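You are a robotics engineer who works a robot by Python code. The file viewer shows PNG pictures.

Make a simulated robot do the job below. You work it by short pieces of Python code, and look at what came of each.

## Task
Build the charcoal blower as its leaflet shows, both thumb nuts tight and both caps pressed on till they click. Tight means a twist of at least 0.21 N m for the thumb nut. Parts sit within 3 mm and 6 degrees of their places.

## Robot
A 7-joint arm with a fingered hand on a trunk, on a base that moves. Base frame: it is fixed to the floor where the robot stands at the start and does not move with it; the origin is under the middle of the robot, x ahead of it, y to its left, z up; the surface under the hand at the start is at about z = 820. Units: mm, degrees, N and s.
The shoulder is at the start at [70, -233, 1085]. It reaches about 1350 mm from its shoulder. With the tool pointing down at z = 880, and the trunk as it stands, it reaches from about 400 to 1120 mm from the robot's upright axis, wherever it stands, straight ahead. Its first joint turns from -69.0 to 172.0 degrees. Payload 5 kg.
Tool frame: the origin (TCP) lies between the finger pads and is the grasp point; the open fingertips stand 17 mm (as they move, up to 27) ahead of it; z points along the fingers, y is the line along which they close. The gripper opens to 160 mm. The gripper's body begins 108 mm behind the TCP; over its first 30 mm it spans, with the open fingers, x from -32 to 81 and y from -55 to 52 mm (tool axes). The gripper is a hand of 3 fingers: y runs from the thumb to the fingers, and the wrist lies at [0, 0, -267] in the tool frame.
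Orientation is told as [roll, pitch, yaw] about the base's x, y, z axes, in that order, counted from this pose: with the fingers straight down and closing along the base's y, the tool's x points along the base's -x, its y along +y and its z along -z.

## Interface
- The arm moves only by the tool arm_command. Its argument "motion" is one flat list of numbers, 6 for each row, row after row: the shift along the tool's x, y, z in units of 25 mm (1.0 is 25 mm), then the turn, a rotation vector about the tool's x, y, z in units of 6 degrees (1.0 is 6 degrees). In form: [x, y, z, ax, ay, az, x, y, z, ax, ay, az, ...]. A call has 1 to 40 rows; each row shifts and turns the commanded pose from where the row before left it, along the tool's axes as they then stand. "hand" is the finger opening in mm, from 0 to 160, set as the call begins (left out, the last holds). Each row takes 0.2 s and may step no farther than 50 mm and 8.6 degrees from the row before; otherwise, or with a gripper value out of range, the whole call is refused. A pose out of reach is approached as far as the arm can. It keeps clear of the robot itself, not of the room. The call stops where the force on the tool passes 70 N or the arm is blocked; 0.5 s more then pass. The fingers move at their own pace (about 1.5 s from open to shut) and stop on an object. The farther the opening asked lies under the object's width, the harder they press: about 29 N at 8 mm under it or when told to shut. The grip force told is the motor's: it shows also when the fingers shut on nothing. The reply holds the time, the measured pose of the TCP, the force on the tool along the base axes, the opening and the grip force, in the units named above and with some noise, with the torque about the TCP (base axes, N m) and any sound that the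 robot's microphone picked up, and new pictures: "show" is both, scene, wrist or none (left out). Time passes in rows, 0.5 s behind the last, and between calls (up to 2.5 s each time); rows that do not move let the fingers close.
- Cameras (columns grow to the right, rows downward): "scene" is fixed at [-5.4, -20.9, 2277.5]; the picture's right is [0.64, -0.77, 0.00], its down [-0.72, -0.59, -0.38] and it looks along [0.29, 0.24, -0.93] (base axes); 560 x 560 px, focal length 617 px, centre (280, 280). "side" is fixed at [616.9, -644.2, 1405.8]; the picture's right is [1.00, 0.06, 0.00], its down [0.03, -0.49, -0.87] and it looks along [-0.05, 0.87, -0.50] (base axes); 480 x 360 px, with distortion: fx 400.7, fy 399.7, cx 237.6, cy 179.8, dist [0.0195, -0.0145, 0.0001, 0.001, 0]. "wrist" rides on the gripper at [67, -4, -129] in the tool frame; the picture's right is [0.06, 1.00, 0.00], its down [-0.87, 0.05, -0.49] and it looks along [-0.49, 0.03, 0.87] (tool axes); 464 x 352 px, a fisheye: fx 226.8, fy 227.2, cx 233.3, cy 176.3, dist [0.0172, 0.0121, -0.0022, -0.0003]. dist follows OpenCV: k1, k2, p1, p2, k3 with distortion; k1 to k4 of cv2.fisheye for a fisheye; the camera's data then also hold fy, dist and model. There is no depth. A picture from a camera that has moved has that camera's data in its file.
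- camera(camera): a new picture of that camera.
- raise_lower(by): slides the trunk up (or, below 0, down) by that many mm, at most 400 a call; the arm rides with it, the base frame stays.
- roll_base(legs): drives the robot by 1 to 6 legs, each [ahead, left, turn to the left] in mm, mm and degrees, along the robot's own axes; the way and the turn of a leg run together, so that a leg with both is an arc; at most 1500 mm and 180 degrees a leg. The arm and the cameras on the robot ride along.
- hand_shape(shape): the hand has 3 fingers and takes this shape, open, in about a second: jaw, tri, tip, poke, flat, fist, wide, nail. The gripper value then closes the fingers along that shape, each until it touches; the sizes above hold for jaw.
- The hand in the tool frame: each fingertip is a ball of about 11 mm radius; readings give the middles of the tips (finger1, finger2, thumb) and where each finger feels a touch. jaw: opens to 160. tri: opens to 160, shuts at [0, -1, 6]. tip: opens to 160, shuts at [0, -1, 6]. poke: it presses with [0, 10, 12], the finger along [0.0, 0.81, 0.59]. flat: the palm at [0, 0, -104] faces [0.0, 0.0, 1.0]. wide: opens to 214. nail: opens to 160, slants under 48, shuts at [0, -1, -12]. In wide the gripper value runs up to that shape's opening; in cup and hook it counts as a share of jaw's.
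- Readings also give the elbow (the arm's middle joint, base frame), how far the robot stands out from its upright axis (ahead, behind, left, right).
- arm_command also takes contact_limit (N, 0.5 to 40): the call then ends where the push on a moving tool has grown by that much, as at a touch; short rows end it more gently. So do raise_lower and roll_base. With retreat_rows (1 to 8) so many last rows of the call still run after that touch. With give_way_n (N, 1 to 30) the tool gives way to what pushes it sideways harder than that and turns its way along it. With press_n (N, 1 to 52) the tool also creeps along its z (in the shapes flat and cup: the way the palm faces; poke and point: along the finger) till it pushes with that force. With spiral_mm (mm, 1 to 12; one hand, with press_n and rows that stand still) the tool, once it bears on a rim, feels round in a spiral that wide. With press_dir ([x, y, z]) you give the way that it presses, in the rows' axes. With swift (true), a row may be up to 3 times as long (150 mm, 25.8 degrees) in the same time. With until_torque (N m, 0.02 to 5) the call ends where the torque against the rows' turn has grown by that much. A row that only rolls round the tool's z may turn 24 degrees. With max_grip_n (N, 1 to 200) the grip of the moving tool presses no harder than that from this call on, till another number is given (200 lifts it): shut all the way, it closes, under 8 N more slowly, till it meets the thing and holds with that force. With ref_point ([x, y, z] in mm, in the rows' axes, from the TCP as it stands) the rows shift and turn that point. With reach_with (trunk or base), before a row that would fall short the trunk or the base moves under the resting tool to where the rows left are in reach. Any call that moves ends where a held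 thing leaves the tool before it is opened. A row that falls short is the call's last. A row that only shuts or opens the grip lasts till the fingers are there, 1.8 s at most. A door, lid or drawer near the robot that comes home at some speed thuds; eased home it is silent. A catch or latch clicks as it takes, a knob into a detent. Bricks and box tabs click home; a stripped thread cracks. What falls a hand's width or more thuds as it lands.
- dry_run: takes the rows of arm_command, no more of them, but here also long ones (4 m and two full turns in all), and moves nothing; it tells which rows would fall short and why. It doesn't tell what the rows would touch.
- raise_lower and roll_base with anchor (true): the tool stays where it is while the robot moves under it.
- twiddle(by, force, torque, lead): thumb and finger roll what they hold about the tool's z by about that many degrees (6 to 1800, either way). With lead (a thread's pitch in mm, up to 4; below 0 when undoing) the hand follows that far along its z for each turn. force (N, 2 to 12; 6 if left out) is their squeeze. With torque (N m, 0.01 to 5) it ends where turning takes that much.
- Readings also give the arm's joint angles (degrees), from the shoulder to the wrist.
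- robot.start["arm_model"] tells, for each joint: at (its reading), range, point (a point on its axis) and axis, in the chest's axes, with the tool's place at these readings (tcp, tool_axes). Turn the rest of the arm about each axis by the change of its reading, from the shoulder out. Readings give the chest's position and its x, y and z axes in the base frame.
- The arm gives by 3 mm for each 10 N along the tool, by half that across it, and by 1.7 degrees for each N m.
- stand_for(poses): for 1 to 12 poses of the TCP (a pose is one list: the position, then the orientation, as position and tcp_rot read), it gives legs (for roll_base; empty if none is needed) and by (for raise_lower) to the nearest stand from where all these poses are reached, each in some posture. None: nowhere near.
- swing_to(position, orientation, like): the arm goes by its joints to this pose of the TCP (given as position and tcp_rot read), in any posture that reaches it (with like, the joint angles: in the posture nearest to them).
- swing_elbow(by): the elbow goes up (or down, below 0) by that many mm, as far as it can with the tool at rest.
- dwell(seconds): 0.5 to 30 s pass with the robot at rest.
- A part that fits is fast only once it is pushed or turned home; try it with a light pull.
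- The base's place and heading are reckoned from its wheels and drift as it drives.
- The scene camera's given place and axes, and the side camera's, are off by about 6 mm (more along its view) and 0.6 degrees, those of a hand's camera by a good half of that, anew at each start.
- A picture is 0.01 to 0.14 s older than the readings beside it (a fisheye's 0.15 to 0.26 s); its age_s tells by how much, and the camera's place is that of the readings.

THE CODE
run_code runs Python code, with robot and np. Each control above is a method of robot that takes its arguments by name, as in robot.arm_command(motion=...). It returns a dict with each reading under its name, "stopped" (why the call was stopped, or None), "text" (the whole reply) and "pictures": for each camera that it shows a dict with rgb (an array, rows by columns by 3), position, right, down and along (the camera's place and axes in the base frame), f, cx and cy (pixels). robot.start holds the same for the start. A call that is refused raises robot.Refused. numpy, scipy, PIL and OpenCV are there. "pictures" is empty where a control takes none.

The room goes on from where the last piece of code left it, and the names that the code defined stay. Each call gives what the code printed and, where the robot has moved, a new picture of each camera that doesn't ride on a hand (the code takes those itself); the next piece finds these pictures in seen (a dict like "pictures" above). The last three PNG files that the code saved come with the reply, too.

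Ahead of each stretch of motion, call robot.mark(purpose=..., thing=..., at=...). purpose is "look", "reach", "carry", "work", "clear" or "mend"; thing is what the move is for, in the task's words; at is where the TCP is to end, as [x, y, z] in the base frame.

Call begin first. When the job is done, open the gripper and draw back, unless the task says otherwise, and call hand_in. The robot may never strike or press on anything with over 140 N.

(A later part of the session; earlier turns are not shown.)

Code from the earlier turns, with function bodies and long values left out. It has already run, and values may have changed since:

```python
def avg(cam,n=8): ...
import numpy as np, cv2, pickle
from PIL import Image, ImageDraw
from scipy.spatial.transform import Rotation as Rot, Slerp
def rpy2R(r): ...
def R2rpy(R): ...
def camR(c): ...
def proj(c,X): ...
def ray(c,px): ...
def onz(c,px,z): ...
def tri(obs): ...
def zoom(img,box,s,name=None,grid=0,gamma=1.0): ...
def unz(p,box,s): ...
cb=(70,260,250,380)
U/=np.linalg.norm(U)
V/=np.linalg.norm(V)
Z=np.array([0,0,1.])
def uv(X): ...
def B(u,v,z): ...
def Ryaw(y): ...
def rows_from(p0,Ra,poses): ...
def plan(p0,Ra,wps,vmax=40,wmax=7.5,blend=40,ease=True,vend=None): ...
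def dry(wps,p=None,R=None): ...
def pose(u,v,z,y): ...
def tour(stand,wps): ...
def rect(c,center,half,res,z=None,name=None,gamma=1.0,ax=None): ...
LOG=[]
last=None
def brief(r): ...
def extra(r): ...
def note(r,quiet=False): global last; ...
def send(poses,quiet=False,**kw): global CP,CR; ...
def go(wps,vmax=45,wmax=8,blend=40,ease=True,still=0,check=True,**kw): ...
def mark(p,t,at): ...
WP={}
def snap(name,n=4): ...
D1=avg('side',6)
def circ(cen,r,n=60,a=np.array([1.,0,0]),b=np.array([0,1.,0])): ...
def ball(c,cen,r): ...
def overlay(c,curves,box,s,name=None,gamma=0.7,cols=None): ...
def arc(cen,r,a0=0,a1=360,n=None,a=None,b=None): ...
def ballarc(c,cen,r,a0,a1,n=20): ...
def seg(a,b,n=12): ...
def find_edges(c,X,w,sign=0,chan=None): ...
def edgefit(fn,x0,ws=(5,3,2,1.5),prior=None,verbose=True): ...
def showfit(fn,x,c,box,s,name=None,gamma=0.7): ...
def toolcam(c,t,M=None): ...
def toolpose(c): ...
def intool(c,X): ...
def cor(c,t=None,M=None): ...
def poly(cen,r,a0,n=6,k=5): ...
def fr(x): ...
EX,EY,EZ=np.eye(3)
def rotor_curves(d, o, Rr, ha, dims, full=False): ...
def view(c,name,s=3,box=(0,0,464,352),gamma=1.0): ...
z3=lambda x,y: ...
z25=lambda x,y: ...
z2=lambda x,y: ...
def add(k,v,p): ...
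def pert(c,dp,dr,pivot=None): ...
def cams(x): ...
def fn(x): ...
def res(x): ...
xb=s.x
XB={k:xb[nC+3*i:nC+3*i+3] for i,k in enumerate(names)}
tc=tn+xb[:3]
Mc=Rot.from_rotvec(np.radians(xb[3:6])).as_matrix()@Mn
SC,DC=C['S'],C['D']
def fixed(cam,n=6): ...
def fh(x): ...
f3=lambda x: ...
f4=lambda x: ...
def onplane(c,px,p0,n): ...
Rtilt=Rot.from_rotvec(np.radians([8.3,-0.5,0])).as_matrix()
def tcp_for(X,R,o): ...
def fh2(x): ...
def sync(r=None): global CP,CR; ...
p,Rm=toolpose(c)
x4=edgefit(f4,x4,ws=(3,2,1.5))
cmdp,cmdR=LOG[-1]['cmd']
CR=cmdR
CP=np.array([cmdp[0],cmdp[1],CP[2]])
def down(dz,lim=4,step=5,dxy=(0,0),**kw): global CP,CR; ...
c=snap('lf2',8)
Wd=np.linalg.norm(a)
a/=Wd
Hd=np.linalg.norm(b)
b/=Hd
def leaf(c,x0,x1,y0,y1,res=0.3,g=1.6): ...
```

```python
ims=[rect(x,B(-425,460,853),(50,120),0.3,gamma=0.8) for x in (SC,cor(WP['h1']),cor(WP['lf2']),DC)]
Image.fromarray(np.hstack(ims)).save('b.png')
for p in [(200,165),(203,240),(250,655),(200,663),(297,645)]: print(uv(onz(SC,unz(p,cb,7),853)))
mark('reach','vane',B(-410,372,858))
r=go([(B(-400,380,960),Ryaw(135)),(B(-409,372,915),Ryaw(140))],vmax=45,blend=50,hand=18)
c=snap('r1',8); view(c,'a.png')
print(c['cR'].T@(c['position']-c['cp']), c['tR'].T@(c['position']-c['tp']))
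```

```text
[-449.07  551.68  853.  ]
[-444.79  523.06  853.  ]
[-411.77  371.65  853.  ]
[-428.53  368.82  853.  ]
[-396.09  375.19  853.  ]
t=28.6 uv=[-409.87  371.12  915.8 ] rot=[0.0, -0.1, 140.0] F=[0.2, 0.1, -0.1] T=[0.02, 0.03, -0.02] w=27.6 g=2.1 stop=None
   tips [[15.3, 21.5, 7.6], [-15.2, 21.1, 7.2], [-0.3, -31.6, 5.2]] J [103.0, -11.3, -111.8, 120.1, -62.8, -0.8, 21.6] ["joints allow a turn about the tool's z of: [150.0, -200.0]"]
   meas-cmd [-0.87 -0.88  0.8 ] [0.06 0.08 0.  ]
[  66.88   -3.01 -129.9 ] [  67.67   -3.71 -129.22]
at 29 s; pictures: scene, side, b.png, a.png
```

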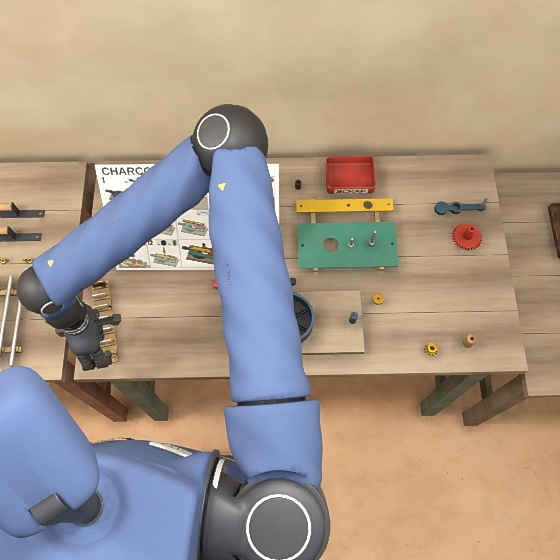

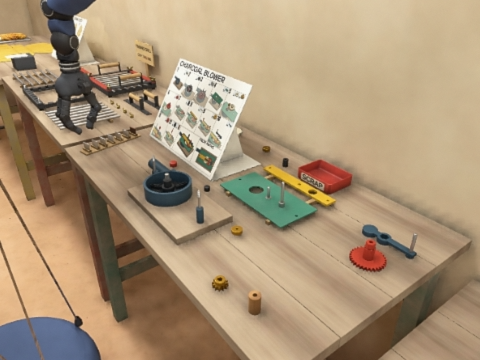

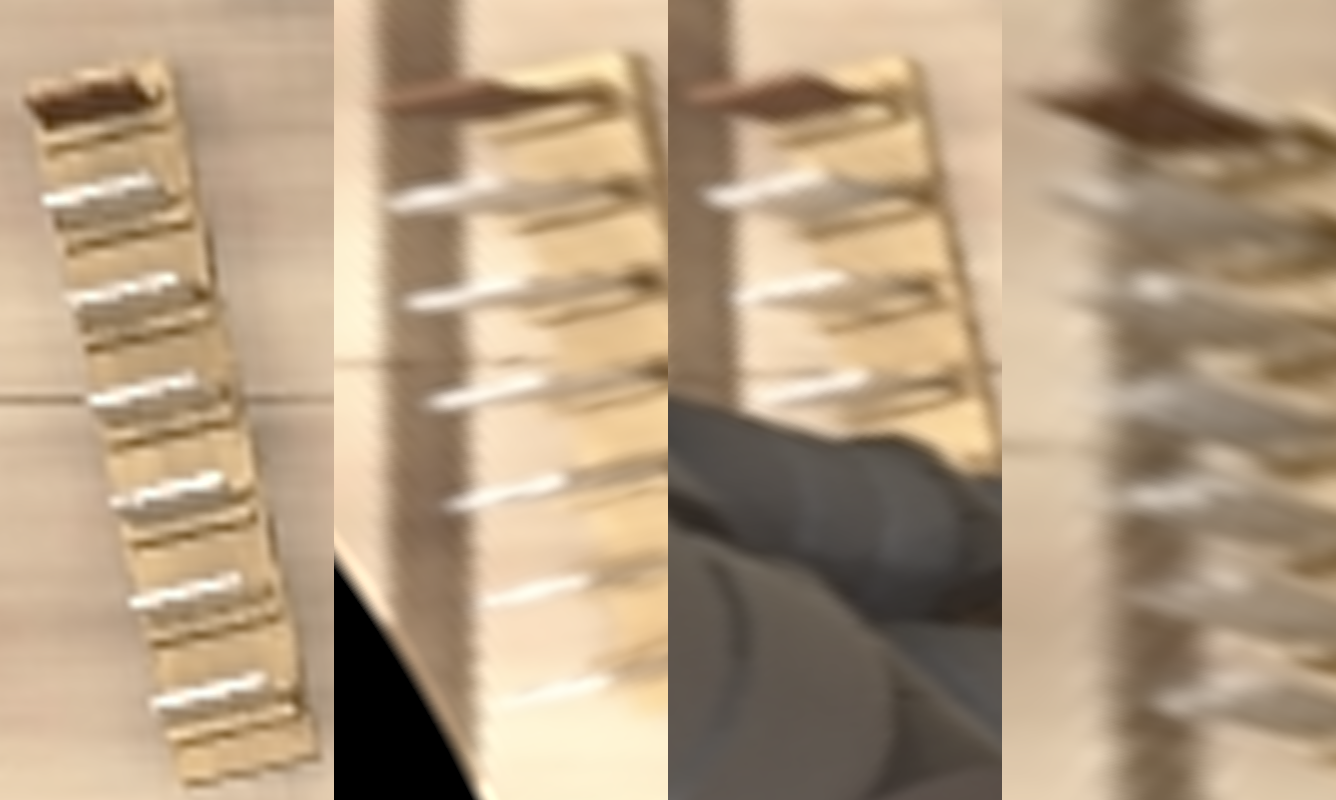

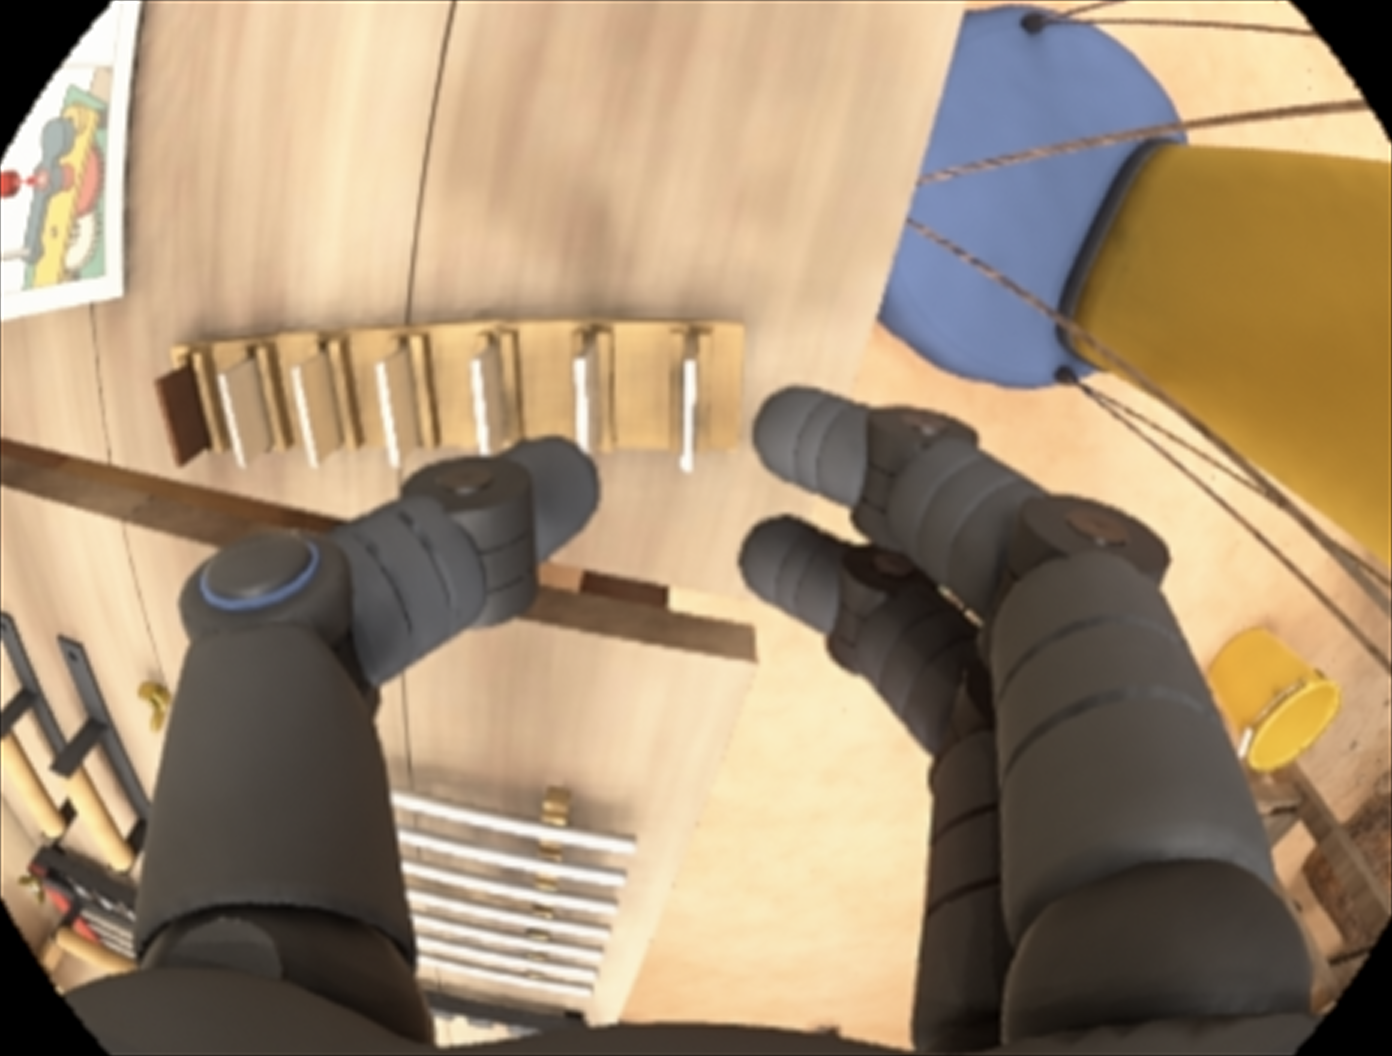

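```python
def corc(c,wt=0.0):
    # camera from the commanded pose
    d=dict(c); d['position']=c['cp']+c['cR']@tc; d['right'],d['down'],d['along']=(c['cR']@Mc).T
    if '_g' not in c: c['_g']=np.sqrt(np.maximum(np.asarray(c['rgb'],np.float32),0))*16
    d['_g']=c['_g']; return d
Rk=cor(WP['r1']); L2=cor(WP['lf2']); H1=cor(WP['h1'])
def dirs(a): a=np.radians(a); return np.cos(a)*U+np.sin(a)*V, -np.sin(a)*U+np.cos(a)*V
def vane_c(x,i): 
    e,n=dirs(x[3]); return B(x[0],x[1],x[2])+n*x[4]*i,e,n
def fv(x):
    out=[]
    for i in range(6):
        o,e,n=vane_c(x,i); w,t=x[5]/2,x[6]/2
        out+=[(Rk,seg(o-e*w*.6+n*t,o+e*w*.8+n*t)),(Rk,seg(o-e*w*.6-n*t,o+e*w*.8-n*t))]
        if i!=1: out+=[(Rk,seg(o-e*w-n*t*.4,o-e*w+n*t*.4,3))]
        out+=[(Rk,seg(o+e*w-n*t*.4,o+e*w+n*t*.4,3))]
    return out
xv=edgefit(fv,[-410.5,371.5,856,11.5,30.5,34,3],ws=(3,2,1.5),prior=[5,5,3,3,1,3,1])
showfit(fv,xv,Rk,(45,95,255,170),7,'a.png',1.0)
zoom(Rk['rgb'],(45,95,255,170),7,'b.png',gamma=1.5)
cur=[]
for i in range(7):
    o,e,n=vane_c(xv,i); w=xv[5]/2; cur.append(np.array([o-e*w,o+e*w,o+e*w-Z*28,o-e*w-Z*28,o-e*w]))
Image.fromarray(np.hstack([overlay(L2,cur,(280,200,350,275),8,gamma=1),overlay(DC,cur,(75,115,145,165),12,gamma=1)])).save('c.png')
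```

```text
fit [-409.99  373.27  855.66   12.41   30.38   33.46    3.21] sd [0.93 0.19 2.63 0.07 0.44 0.5  0.08] n 184 med|r| 0.15
at 29 s; pictures: a.png, b.png, c.png
```

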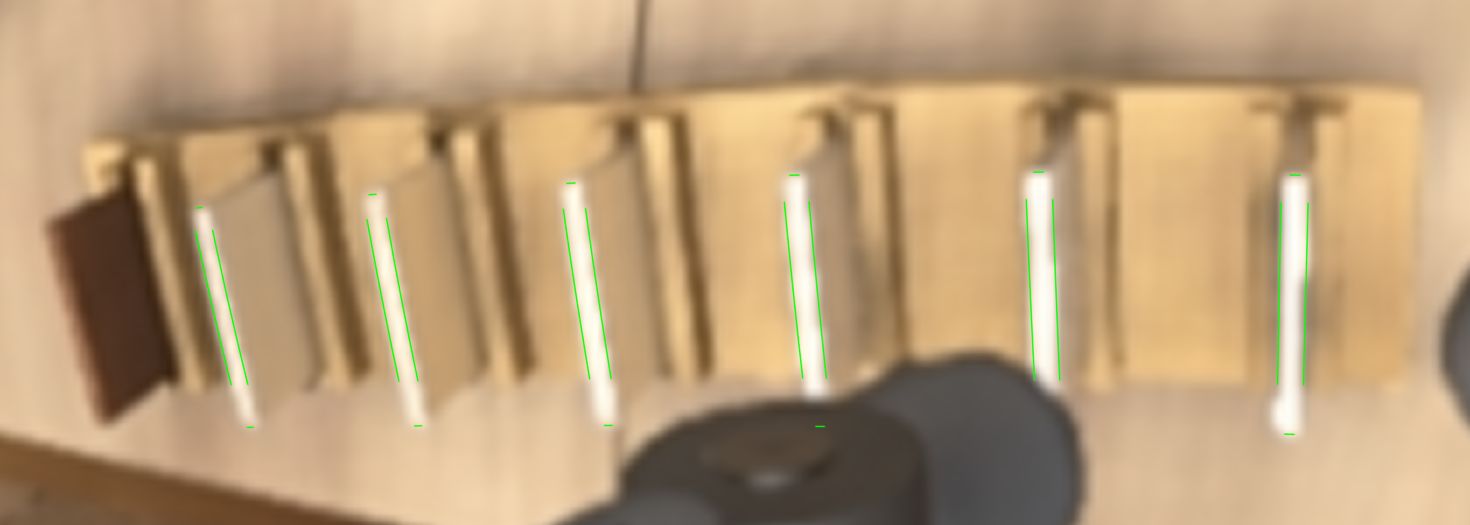

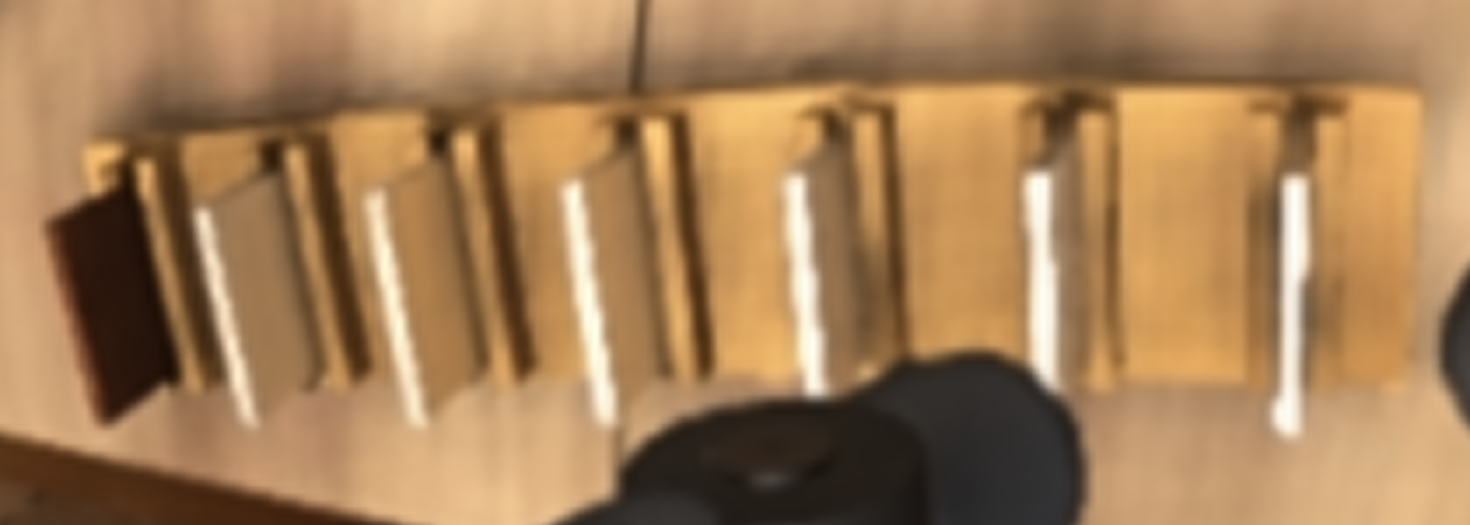

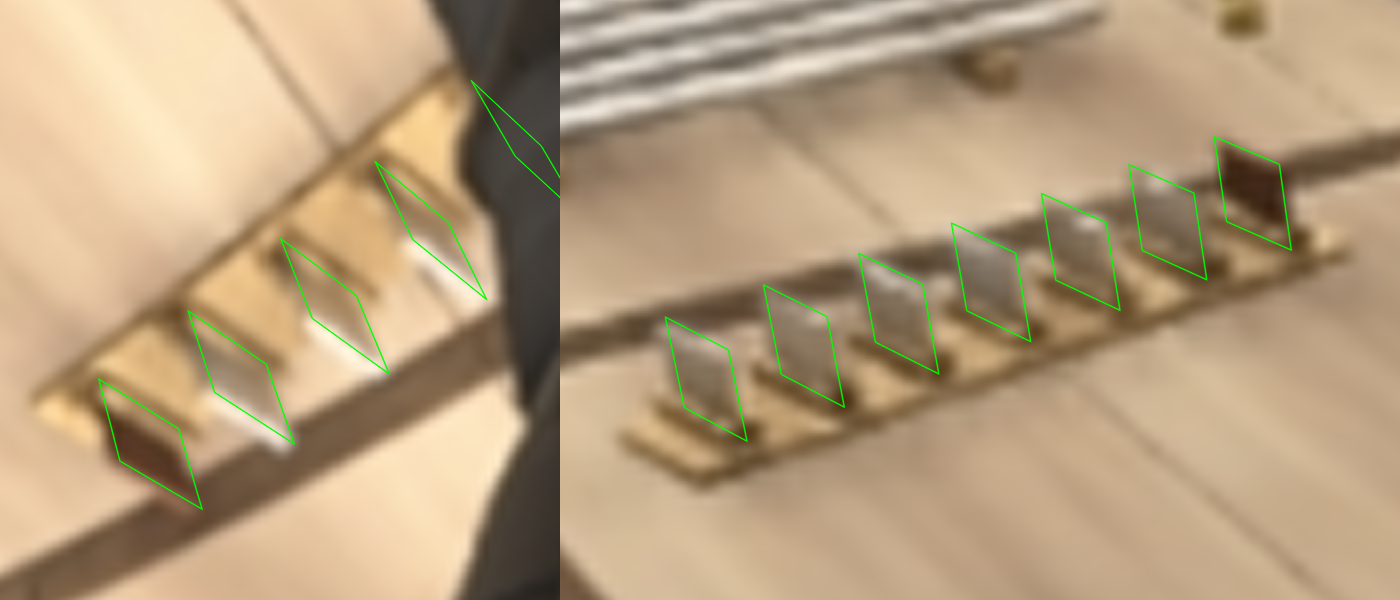

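```python
C=cams(xb); cA,cB=C['c1'],C['c2']; cC=pert(cor(WP['rot3']),np.array([xb[6],xb[7],0]),[0,0,xb[8]],np.array([-186,144,0.]))
Dr=dict(DC); Dr['rgb']=D1['rgb']; Dr['_g']=np.sqrt(np.maximum(D1['rgb'],0).astype(np.float32))*16
def slot_lines(o,ang,wi,wo,r0,r1,r2):
    e,n=dirs(ang)
    return dict(il=seg(o+e*(r0+3)+n*wi,o+e*(r1-2)+n*wi,8),ir=seg(o+e*(r0+3)-n*wi,o+e*(r1-2)-n*wi,8),ol=seg(o+e*(r0+3)+n*wo,o+e*(r1-2)+n*wo,8),orr=seg(o+e*(r0+3)-n*wo,o+e*(r1-2)-n*wo,8),
                ie=seg(o+e*r1-n*wi*.5,o+e*r1+n*wi*.5,3),oe=seg(o+e*r2-n*wo*.6,o+e*r2+n*wo*.6,4))
def fs(x):
    u,v,zd,rd,zs,a0,wi,wo,r1,r2,z1,rr1,z2,rr2,z3,r3=x; o=lambda z:B(u,v,z); out=[]
    out+=[(cB,arc(o(zd),rd,170,310)),(cB,arc(o(zd),rd,20,55)),(cB,arc(o(zd),rd,0,5)),(cA,arc(o(zd),rd,120,240)),(cA,arc(o(zd),rd,255,300)),(cA,arc(o(zd),rd,315,345))]
    for cam,ks in ((cB,(0,2,3,4)),(cA,(3,4,5))):
        for k in ks:
            L=slot_lines(o(zs),a0+60*k+(60 if k==0 else 0)*0,wi,wo,19,r1,r2)
            if cam is cB and k==0: L={q:(L[q][3:] if len(L[q])>4 else L[q]) for q in L}
            out+=[(cam,L['il'],1*0),(cam,L['ir']),(cam,L['ie'])]
    return out
p0=pert(dict(position=B(528.8,509.2,0),right=EX,down=EY,along=EZ),np.array([xb[6],xb[7],0]),[0,0,xb[8]],np.array([-186,144,0.]))['position']; print(uv(p0))
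Image.fromarray(np.hstack([rect(cc,B(523,510,834),65,0.2,gamma=0.6) for cc in (cA,cB)])).save('a.png')
Image.fromarray(np.hstack([rect(cc,B(523,510,834),65,0.2,gamma=0.6) for cc in (cC,Dr)])).save('b.png')
```

```text
[522.61 512.43   0.  ]
at 29 s; pictures: a.png, b.png
```

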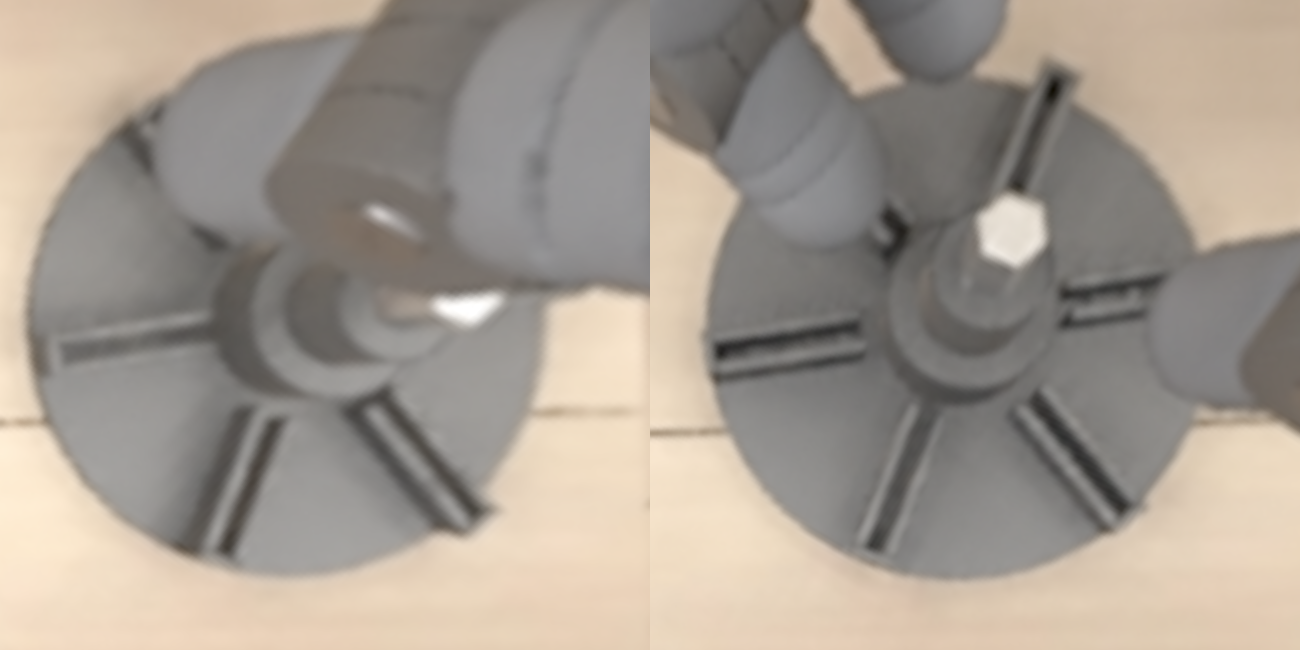

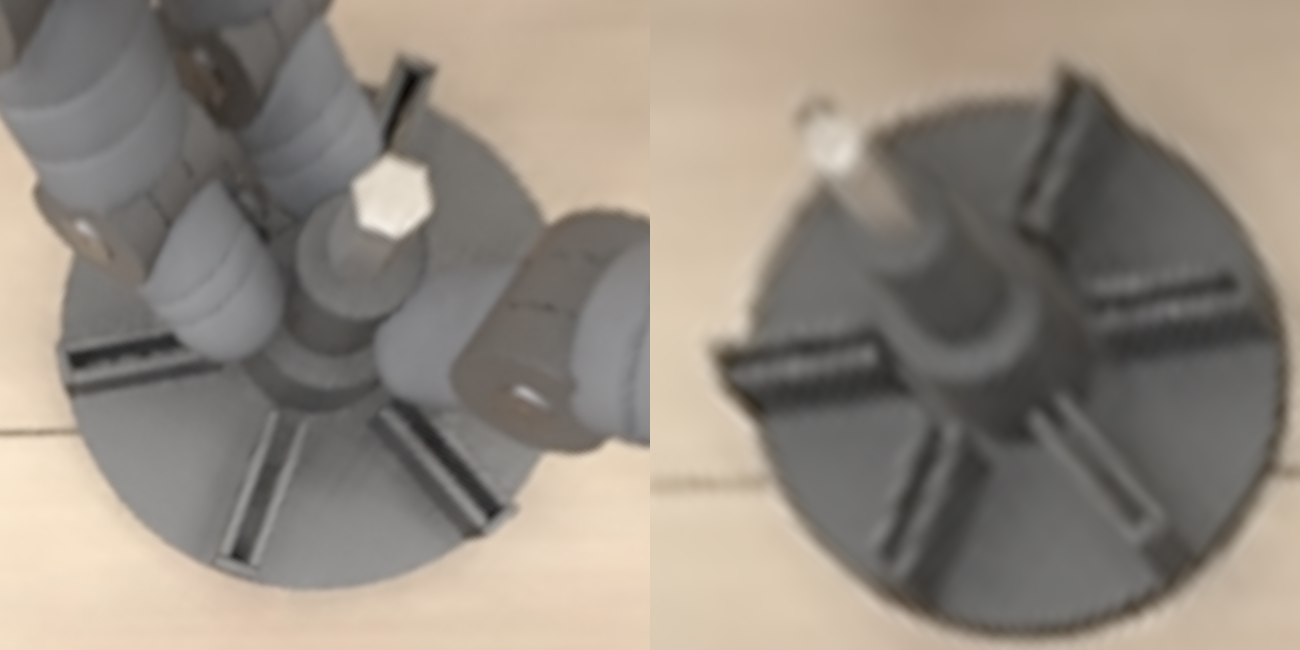

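```python
mark('reach','vane',B(-410,373,858))
r=note(robot.hand_shape(shape='nail'))
Rv=Ryaw(129.43+12.4)
r=go([(B(-410.5,373.3,890),Rv)],vmax=8,hand=12,still=5,max_grip_n=200)
c=snap('r2',8); view(c,'a.png',6,(130,90,350,240))
print(c['cR'].T@(c['position']-c['cp']), c['tR'].T@(c['position']-c['tp']))
```

```text
t=29.6 uv=[-409.33  369.89  915.4 ] rot=[0.0, -0.2, 139.9] F=[0.1, -0.5, 0.1] T=[-0.03, -0.02, -0.03] w=159.7 g=0.1 stop=None
   tips [[15.1, 84.9, 9.0], [-15.5, 85.3, 7.9], [-0.1, -90.6, 6.2]] J [102.9, -11.3, -111.8, 120.1, -62.7, -0.9, 21.6] []
t=32.9 uv=[-411.41  371.61  889.1 ] rot=[0.1, -0.1, 141.9] F=[0.2, 0.9, 0.1] T=[0.03, 0.05, -0.02] w=13.3 g=0.0 stop=None
   tips [[15.2, 14.8, -13.2], [-14.8, 15.1, -12.5], [-0.2, -18.0, -15.6]] J [101.0, -11.9, -113.9, 118.8, -61.9, -2.9, 18.7] ['mean force: [0.12, 0.0, -0.06]', "joints allow a turn about the tool's z of: [150.0, -190.0]"]
   meas-cmd [-0.91 -1.69 -0.9 ] [-0.02  0.14  0.07]
[  66.59   -3.67 -129.  ] [  67.62   -4.81 -130.03]
at 33 s; pictures: scene, side, a.png
```

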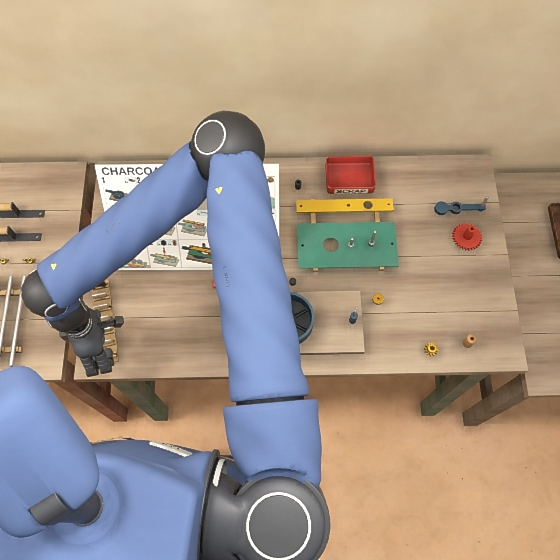

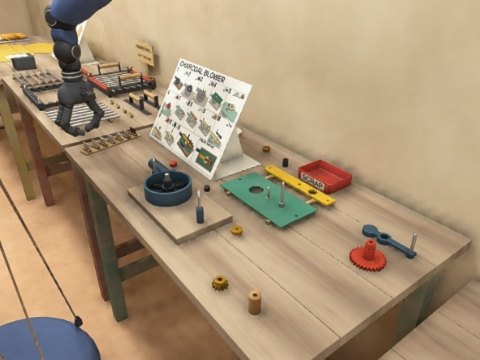

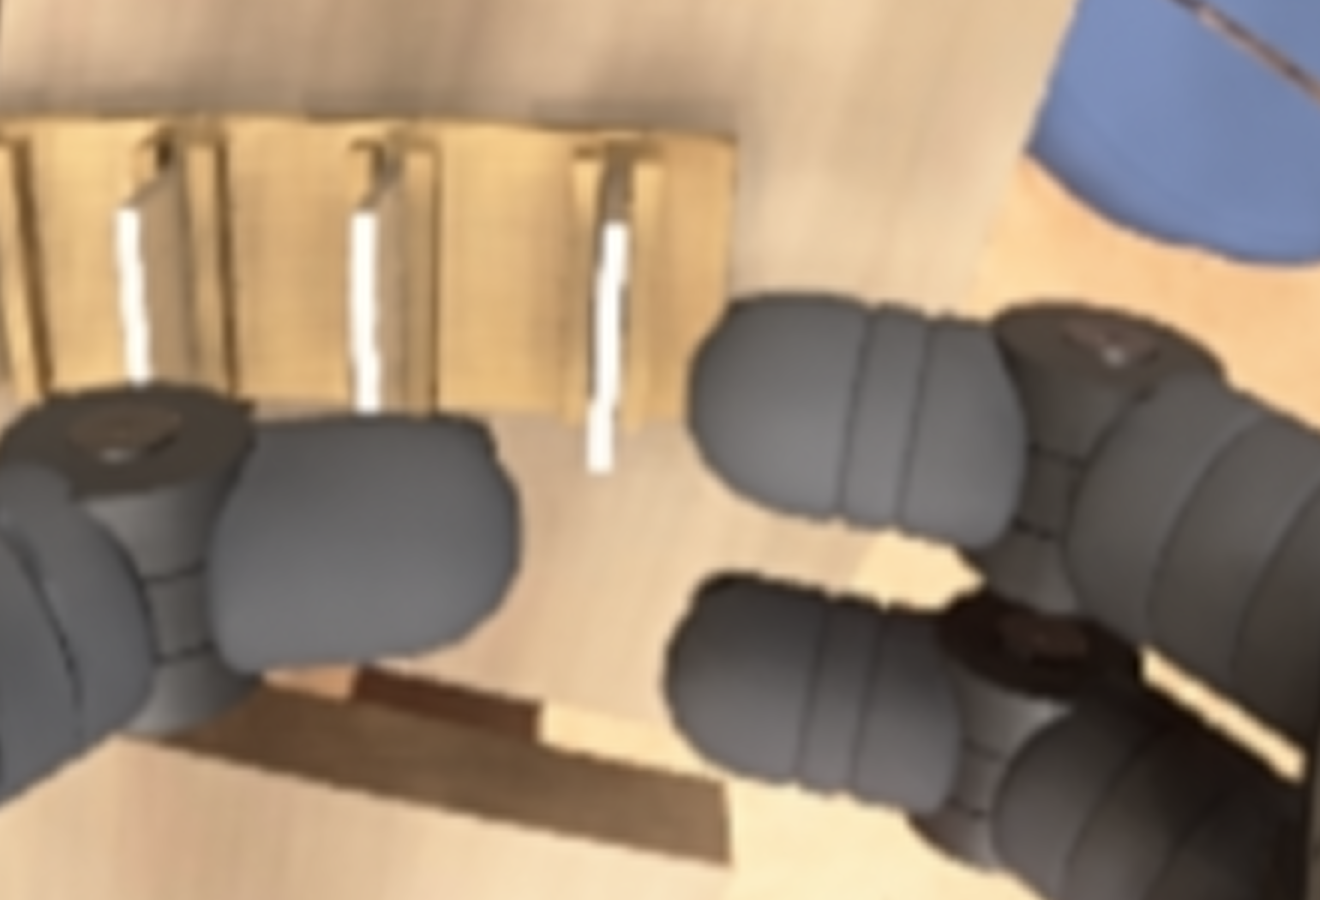

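```python
c=WP['r2']; d=toolcam(c,tc,Mc); bx=(130,90,350,240)
for k,p,x in [('f1 dist',(1110,340),27),('f2 dist',(1045,640),-3),('th dist',(120,432),14)]+[('th nail',(487,424),x) for x in (4,6,8,10)]+[('f1 nail',(733,300),x) for x in (19,21,23)]+[('f2 nail',(712,578),x) for x in (-11,-9,-7)]:
    print(k,onplane(d,unz(p,bx,6),[x,0,0],EX))
T=[[15,15,-12.9],[-15,15,-12.9],[0,-18,-15.6]]
cur=[ball(d,T[0],9.8),ball(d,T[1],9.8),ball(d,T[2],11.9)]
a=overlay(d,cur,(190,125,290,230),8,gamma=0.5); b=zoom(c['rgb'],(190,125,290,230),8,gamma=0.5); Image.fromarray(np.hstack([a,b])).save('a.png')
Rk2=cor(c)
def fv2(x):
    out=[]
    for cam,dd,rng in ((Rk,x[7:10],range(6)),(Rk2,0*x[7:10],range(6))):
      for i in rng:
        o,e,n=vane_c(x,i); w,t=x[5]/2,x[6]/2; o=o+dd; lo=-0.6 if cam is Rk or i==0 else -0.3
        out+=[(cam,seg(o+e*w*lo+n*t,o+e*w*.8+n*t)),(cam,seg(o+e*w*lo-n*t,o+e*w*.8-n*t))]
        if (cam is Rk and i not in(1,2)) or i==0: out+=[(cam,seg(o-e*w-n*t*.4,o-e*w+n*t*.4,3))]
        out+=[(cam,seg(o+e*w-n*t*.4,o+e*w+n*t*.4,3))]
    return out
xv2=edgefit(fv2,list(xv)+[0,0,0],ws=(3,2,1.5),prior=[5,5,5,3,1,3,1,.7,.7,.7])
showfit(fv2,xv2,Rk2,(20,95,270,190),6,'b.png',1.0);
Dn=fixed('side'); zoom(Dn['rgb'],(45,80,125,160),12,'c.png',gamma=0.7);
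```

```text
f1 dist [ 27.    40.37 -22.29]
f2 dist [ -3.    41.49 -21.12]
th dist [ 14.   -40.69 -22.85]
th nail [  4.   -11.68   3.02]
th nail [  6.   -11.33  -1.18]
th nail [  8.   -10.98  -5.39]
th nail [ 10.   -10.64  -9.6 ]
f1 nail [19.   11.85  2.4 ]
f1 nail [21.   11.25 -3.2 ]
f1 nail [23.   10.65 -8.81]
f2 nail [-11.    12.42   0.09]
f2 nail [-9.   12.05 -3.18]
f2 nail [-7.   11.67 -6.46]
fit [-411.34  373.48  853.12   12.46   30.6    33.71    3.24    0.36   -0.9     1.24] sd [1.48 0.37 3.72 0.05 0.72 0.8  0.09 0.09 0.14 0.6 ] n 349 med|r| 0.14
at 33 s; pictures: a.png, b.png, c.png
```

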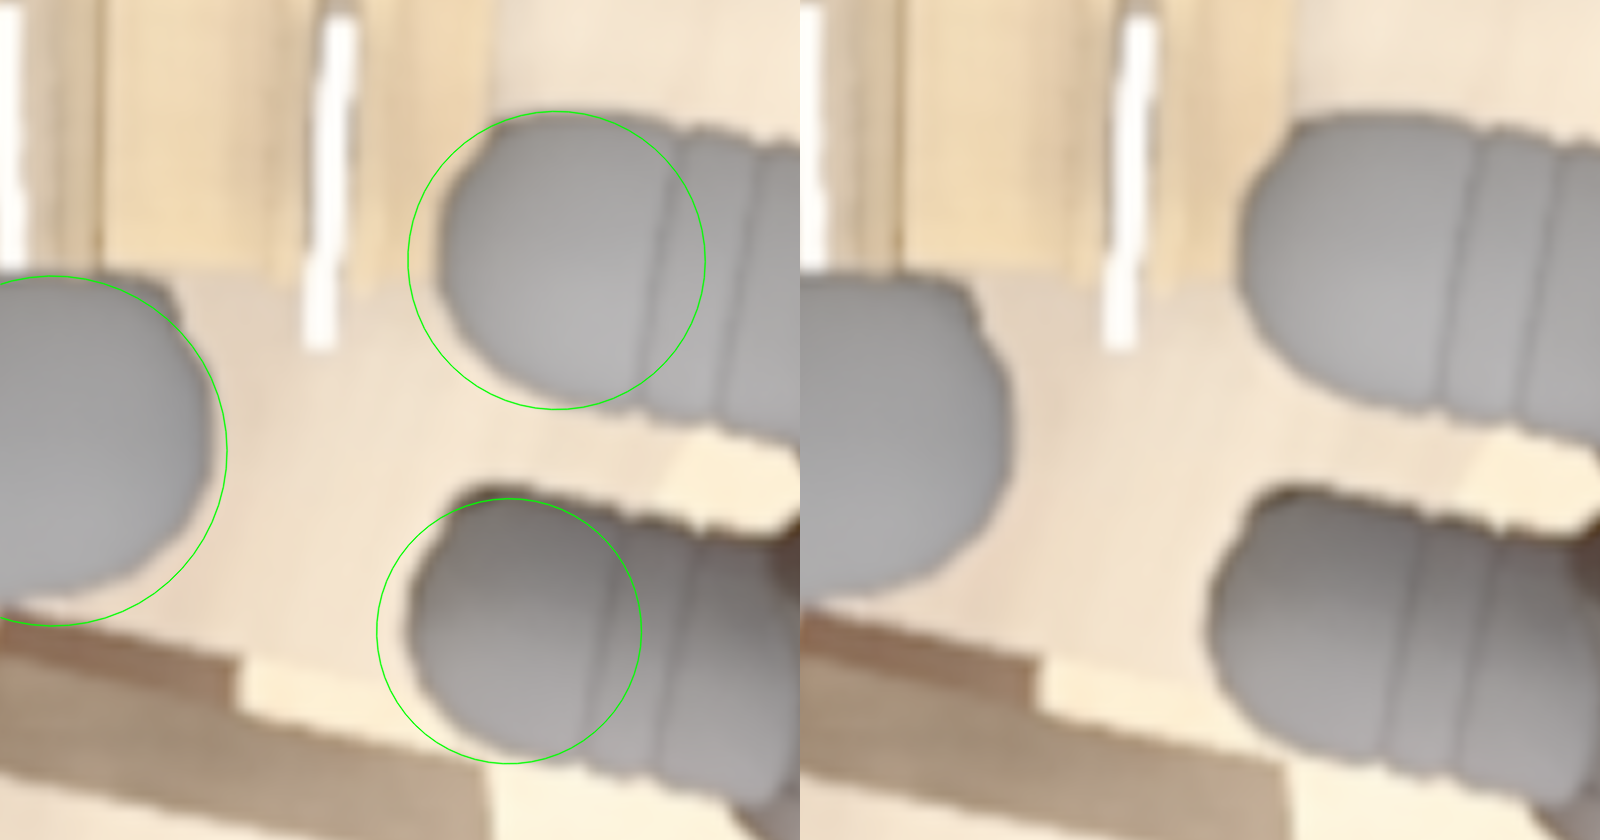

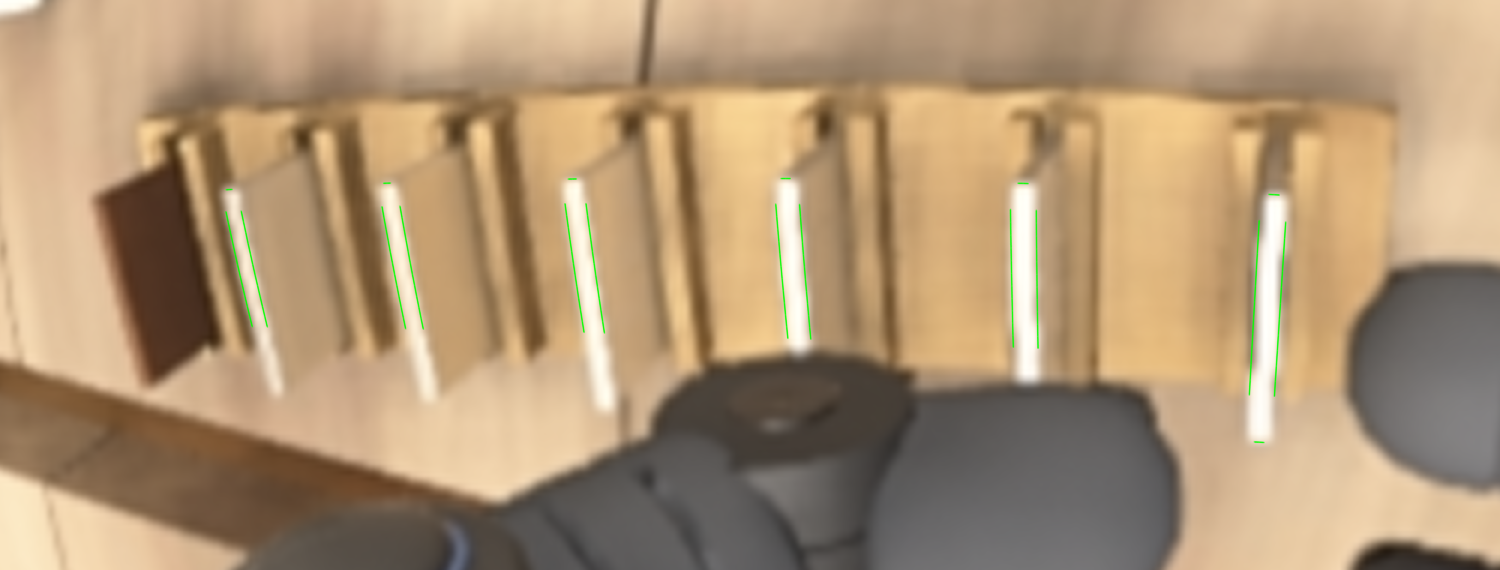

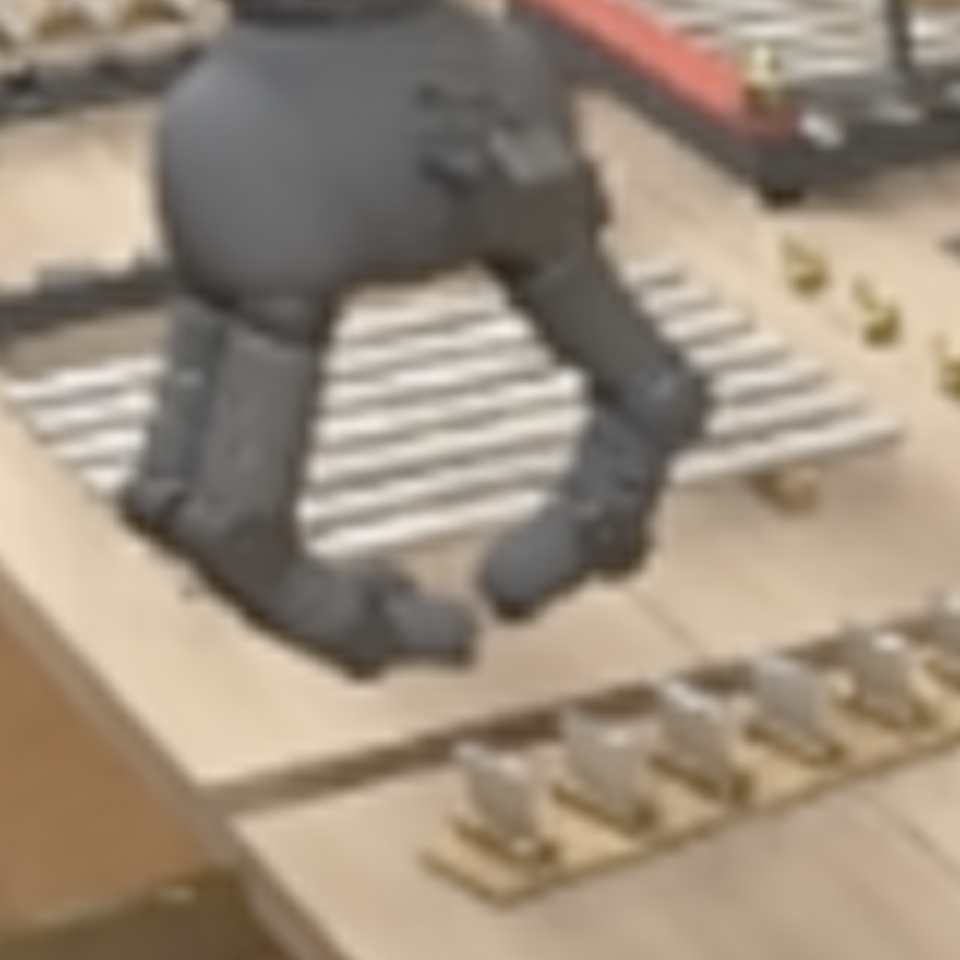

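```python
mark('reach','vane',B(-410,373,858))
r=note(robot.hand_shape(shape='jaw'))
r=go([(B(-410.5,373.3,882),Rv)],vmax=2,hand=8,still=4)
c=snap('r3',8); view(c,'a.png',6,(130,90,350,240))
print(c['cR'].T@(c['position']-c['cp']), c['tR'].T@(c['position']-c['tp']))
```

```text
t=33.8 uv=[-411.41  371.61  889.2 ] rot=[0.1, -0.1, 141.9] F=[0.3, -0.4, -0.1] T=[0.0, 0.02, 0.01] w=157.8 g=0.1 stop=None
   tips [[15.0, 85.5, 8.4], [-15.4, 84.0, 8.1], [0.4, -89.9, 5.9]] J [101.0, -11.9, -113.9, 118.9, -61.9, -2.9, 18.7] []
t=38.8 uv=[-410.7   371.54  883.1 ] rot=[0.1, -0.1, 141.9] F=[0.3, -0.7, -0.3] T=[-0.01, -0.01, -0.04] w=7.6 g=0.0 stop=None
   tips [[15.2, 14.4, 5.9], [-14.6, 13.3, 6.2], [0.2, -15.9, 4.8]] J [100.4, -12.1, -114.5, 118.5, -61.7, -3.5, 18.5] ['mean force: [-0.23, -0.31, 0.1]', "joints allow a turn about the tool's z of: [150.0, -190.0]"]
   meas-cmd [-0.2  -1.76  1.1 ] [-0.02  0.14  0.07]
[  67.34   -2.22 -127.9 ] [  67.69   -3.6  -126.92]
at 39 s; pictures: scene, side, a.png
```

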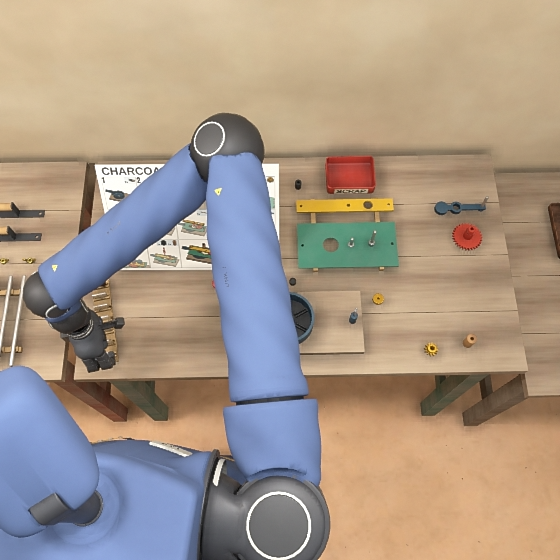

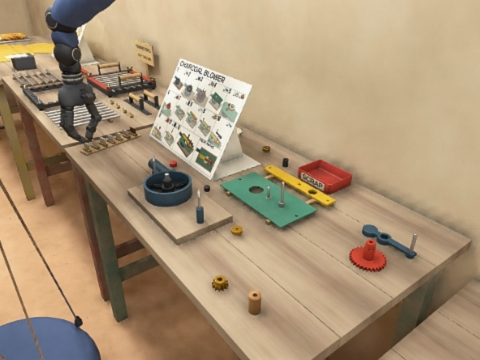

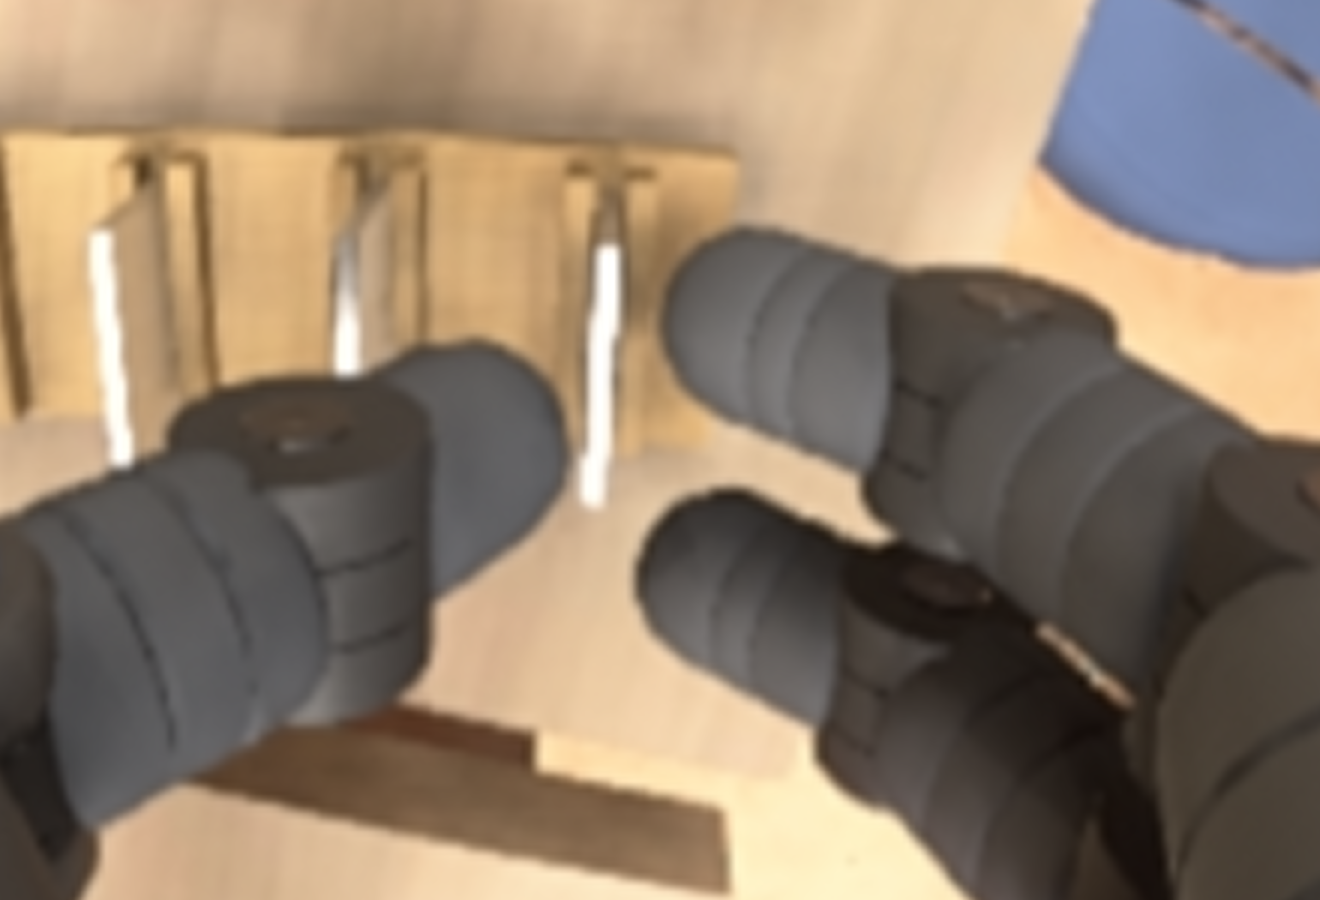

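```python
def fit_rack(c,i0,x0,nv=6,show=None):
    # vane i0 is the target; tool frame; the row runs along -y
    d=toolcam(c,tc,Mc)
    def f(x):
        a=np.radians(x[3]); e=np.array([np.cos(a),np.sin(a),0]); n=np.array([np.sin(a),-np.cos(a),0]); out=[]
        for i in range(i0,nv):
            k=i-i0; o=x[:3]+n*30*k+(n*x[5] if k==0 else 0); w,t=x[4]/2,1.6
            lo=-0.8 if k==0 else (0.1 if k==1 else -0.2); hi=0.8 if k!=1 else 0.45
            out+=[(d,seg(o+e*w*lo+n*t,o+e*w*hi+n*t)),(d,seg(o+e*w*lo-n*t,o+e*w*hi-n*t))]
            if k==0 or k>=4: out+=[(d,seg(o-e*w-n*t*.4,o-e*w+n*t*.4,4))]
            if k!=1: out+=[(d,seg(o+e*w-n*t*.4,o+e*w+n*t*.4,4))]
        return out
    x=edgefit(f,x0,ws=(3,2,1.5),prior=[5,5,5,3,0.3,0.5])
    if show: showfit(f,x,d,(20,95,290,200),5,show,1.0)
    return x
xk=fit_rack(WP['r3'],0,[0,-1,26,0,33,0],show='a.png')
xk2=fit_rack(WP['r2'],0,[0,-1,34,0,33,0])
d=toolcam(WP['r3'],tc,Mc)
def ft(x): return [(d,ballarc(d,[15,x[0],6.1],9.8,100,230)),(d,ballarc(d,[-15,x[1],6.1],9.8,110,230)),(d,ballarc(d,[0,x[2],4.8],11.9,-40,90))]
xt=edgefit(ft,[14,14,-16]); showfit(ft,xt,d,(190,110,290,220),7,'b.png');
```

```text
fit [-0.93 -0.46 26.27  0.22 33.09 -0.14] sd [0.14 0.07 0.12 0.07 0.11 0.1 ] n 182 med|r| 0.13
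fit [-0.32  0.08 34.3   0.05 32.89 -0.19] sd [0.12 0.06 0.12 0.07 0.12 0.09] n 182 med|r| 0.13
fit [ 14.87  14.49 -15.18] sd [0.07 0.06 0.08] n 60 med|r| 0.20
at 39 s; pictures: a.png, b.png
```

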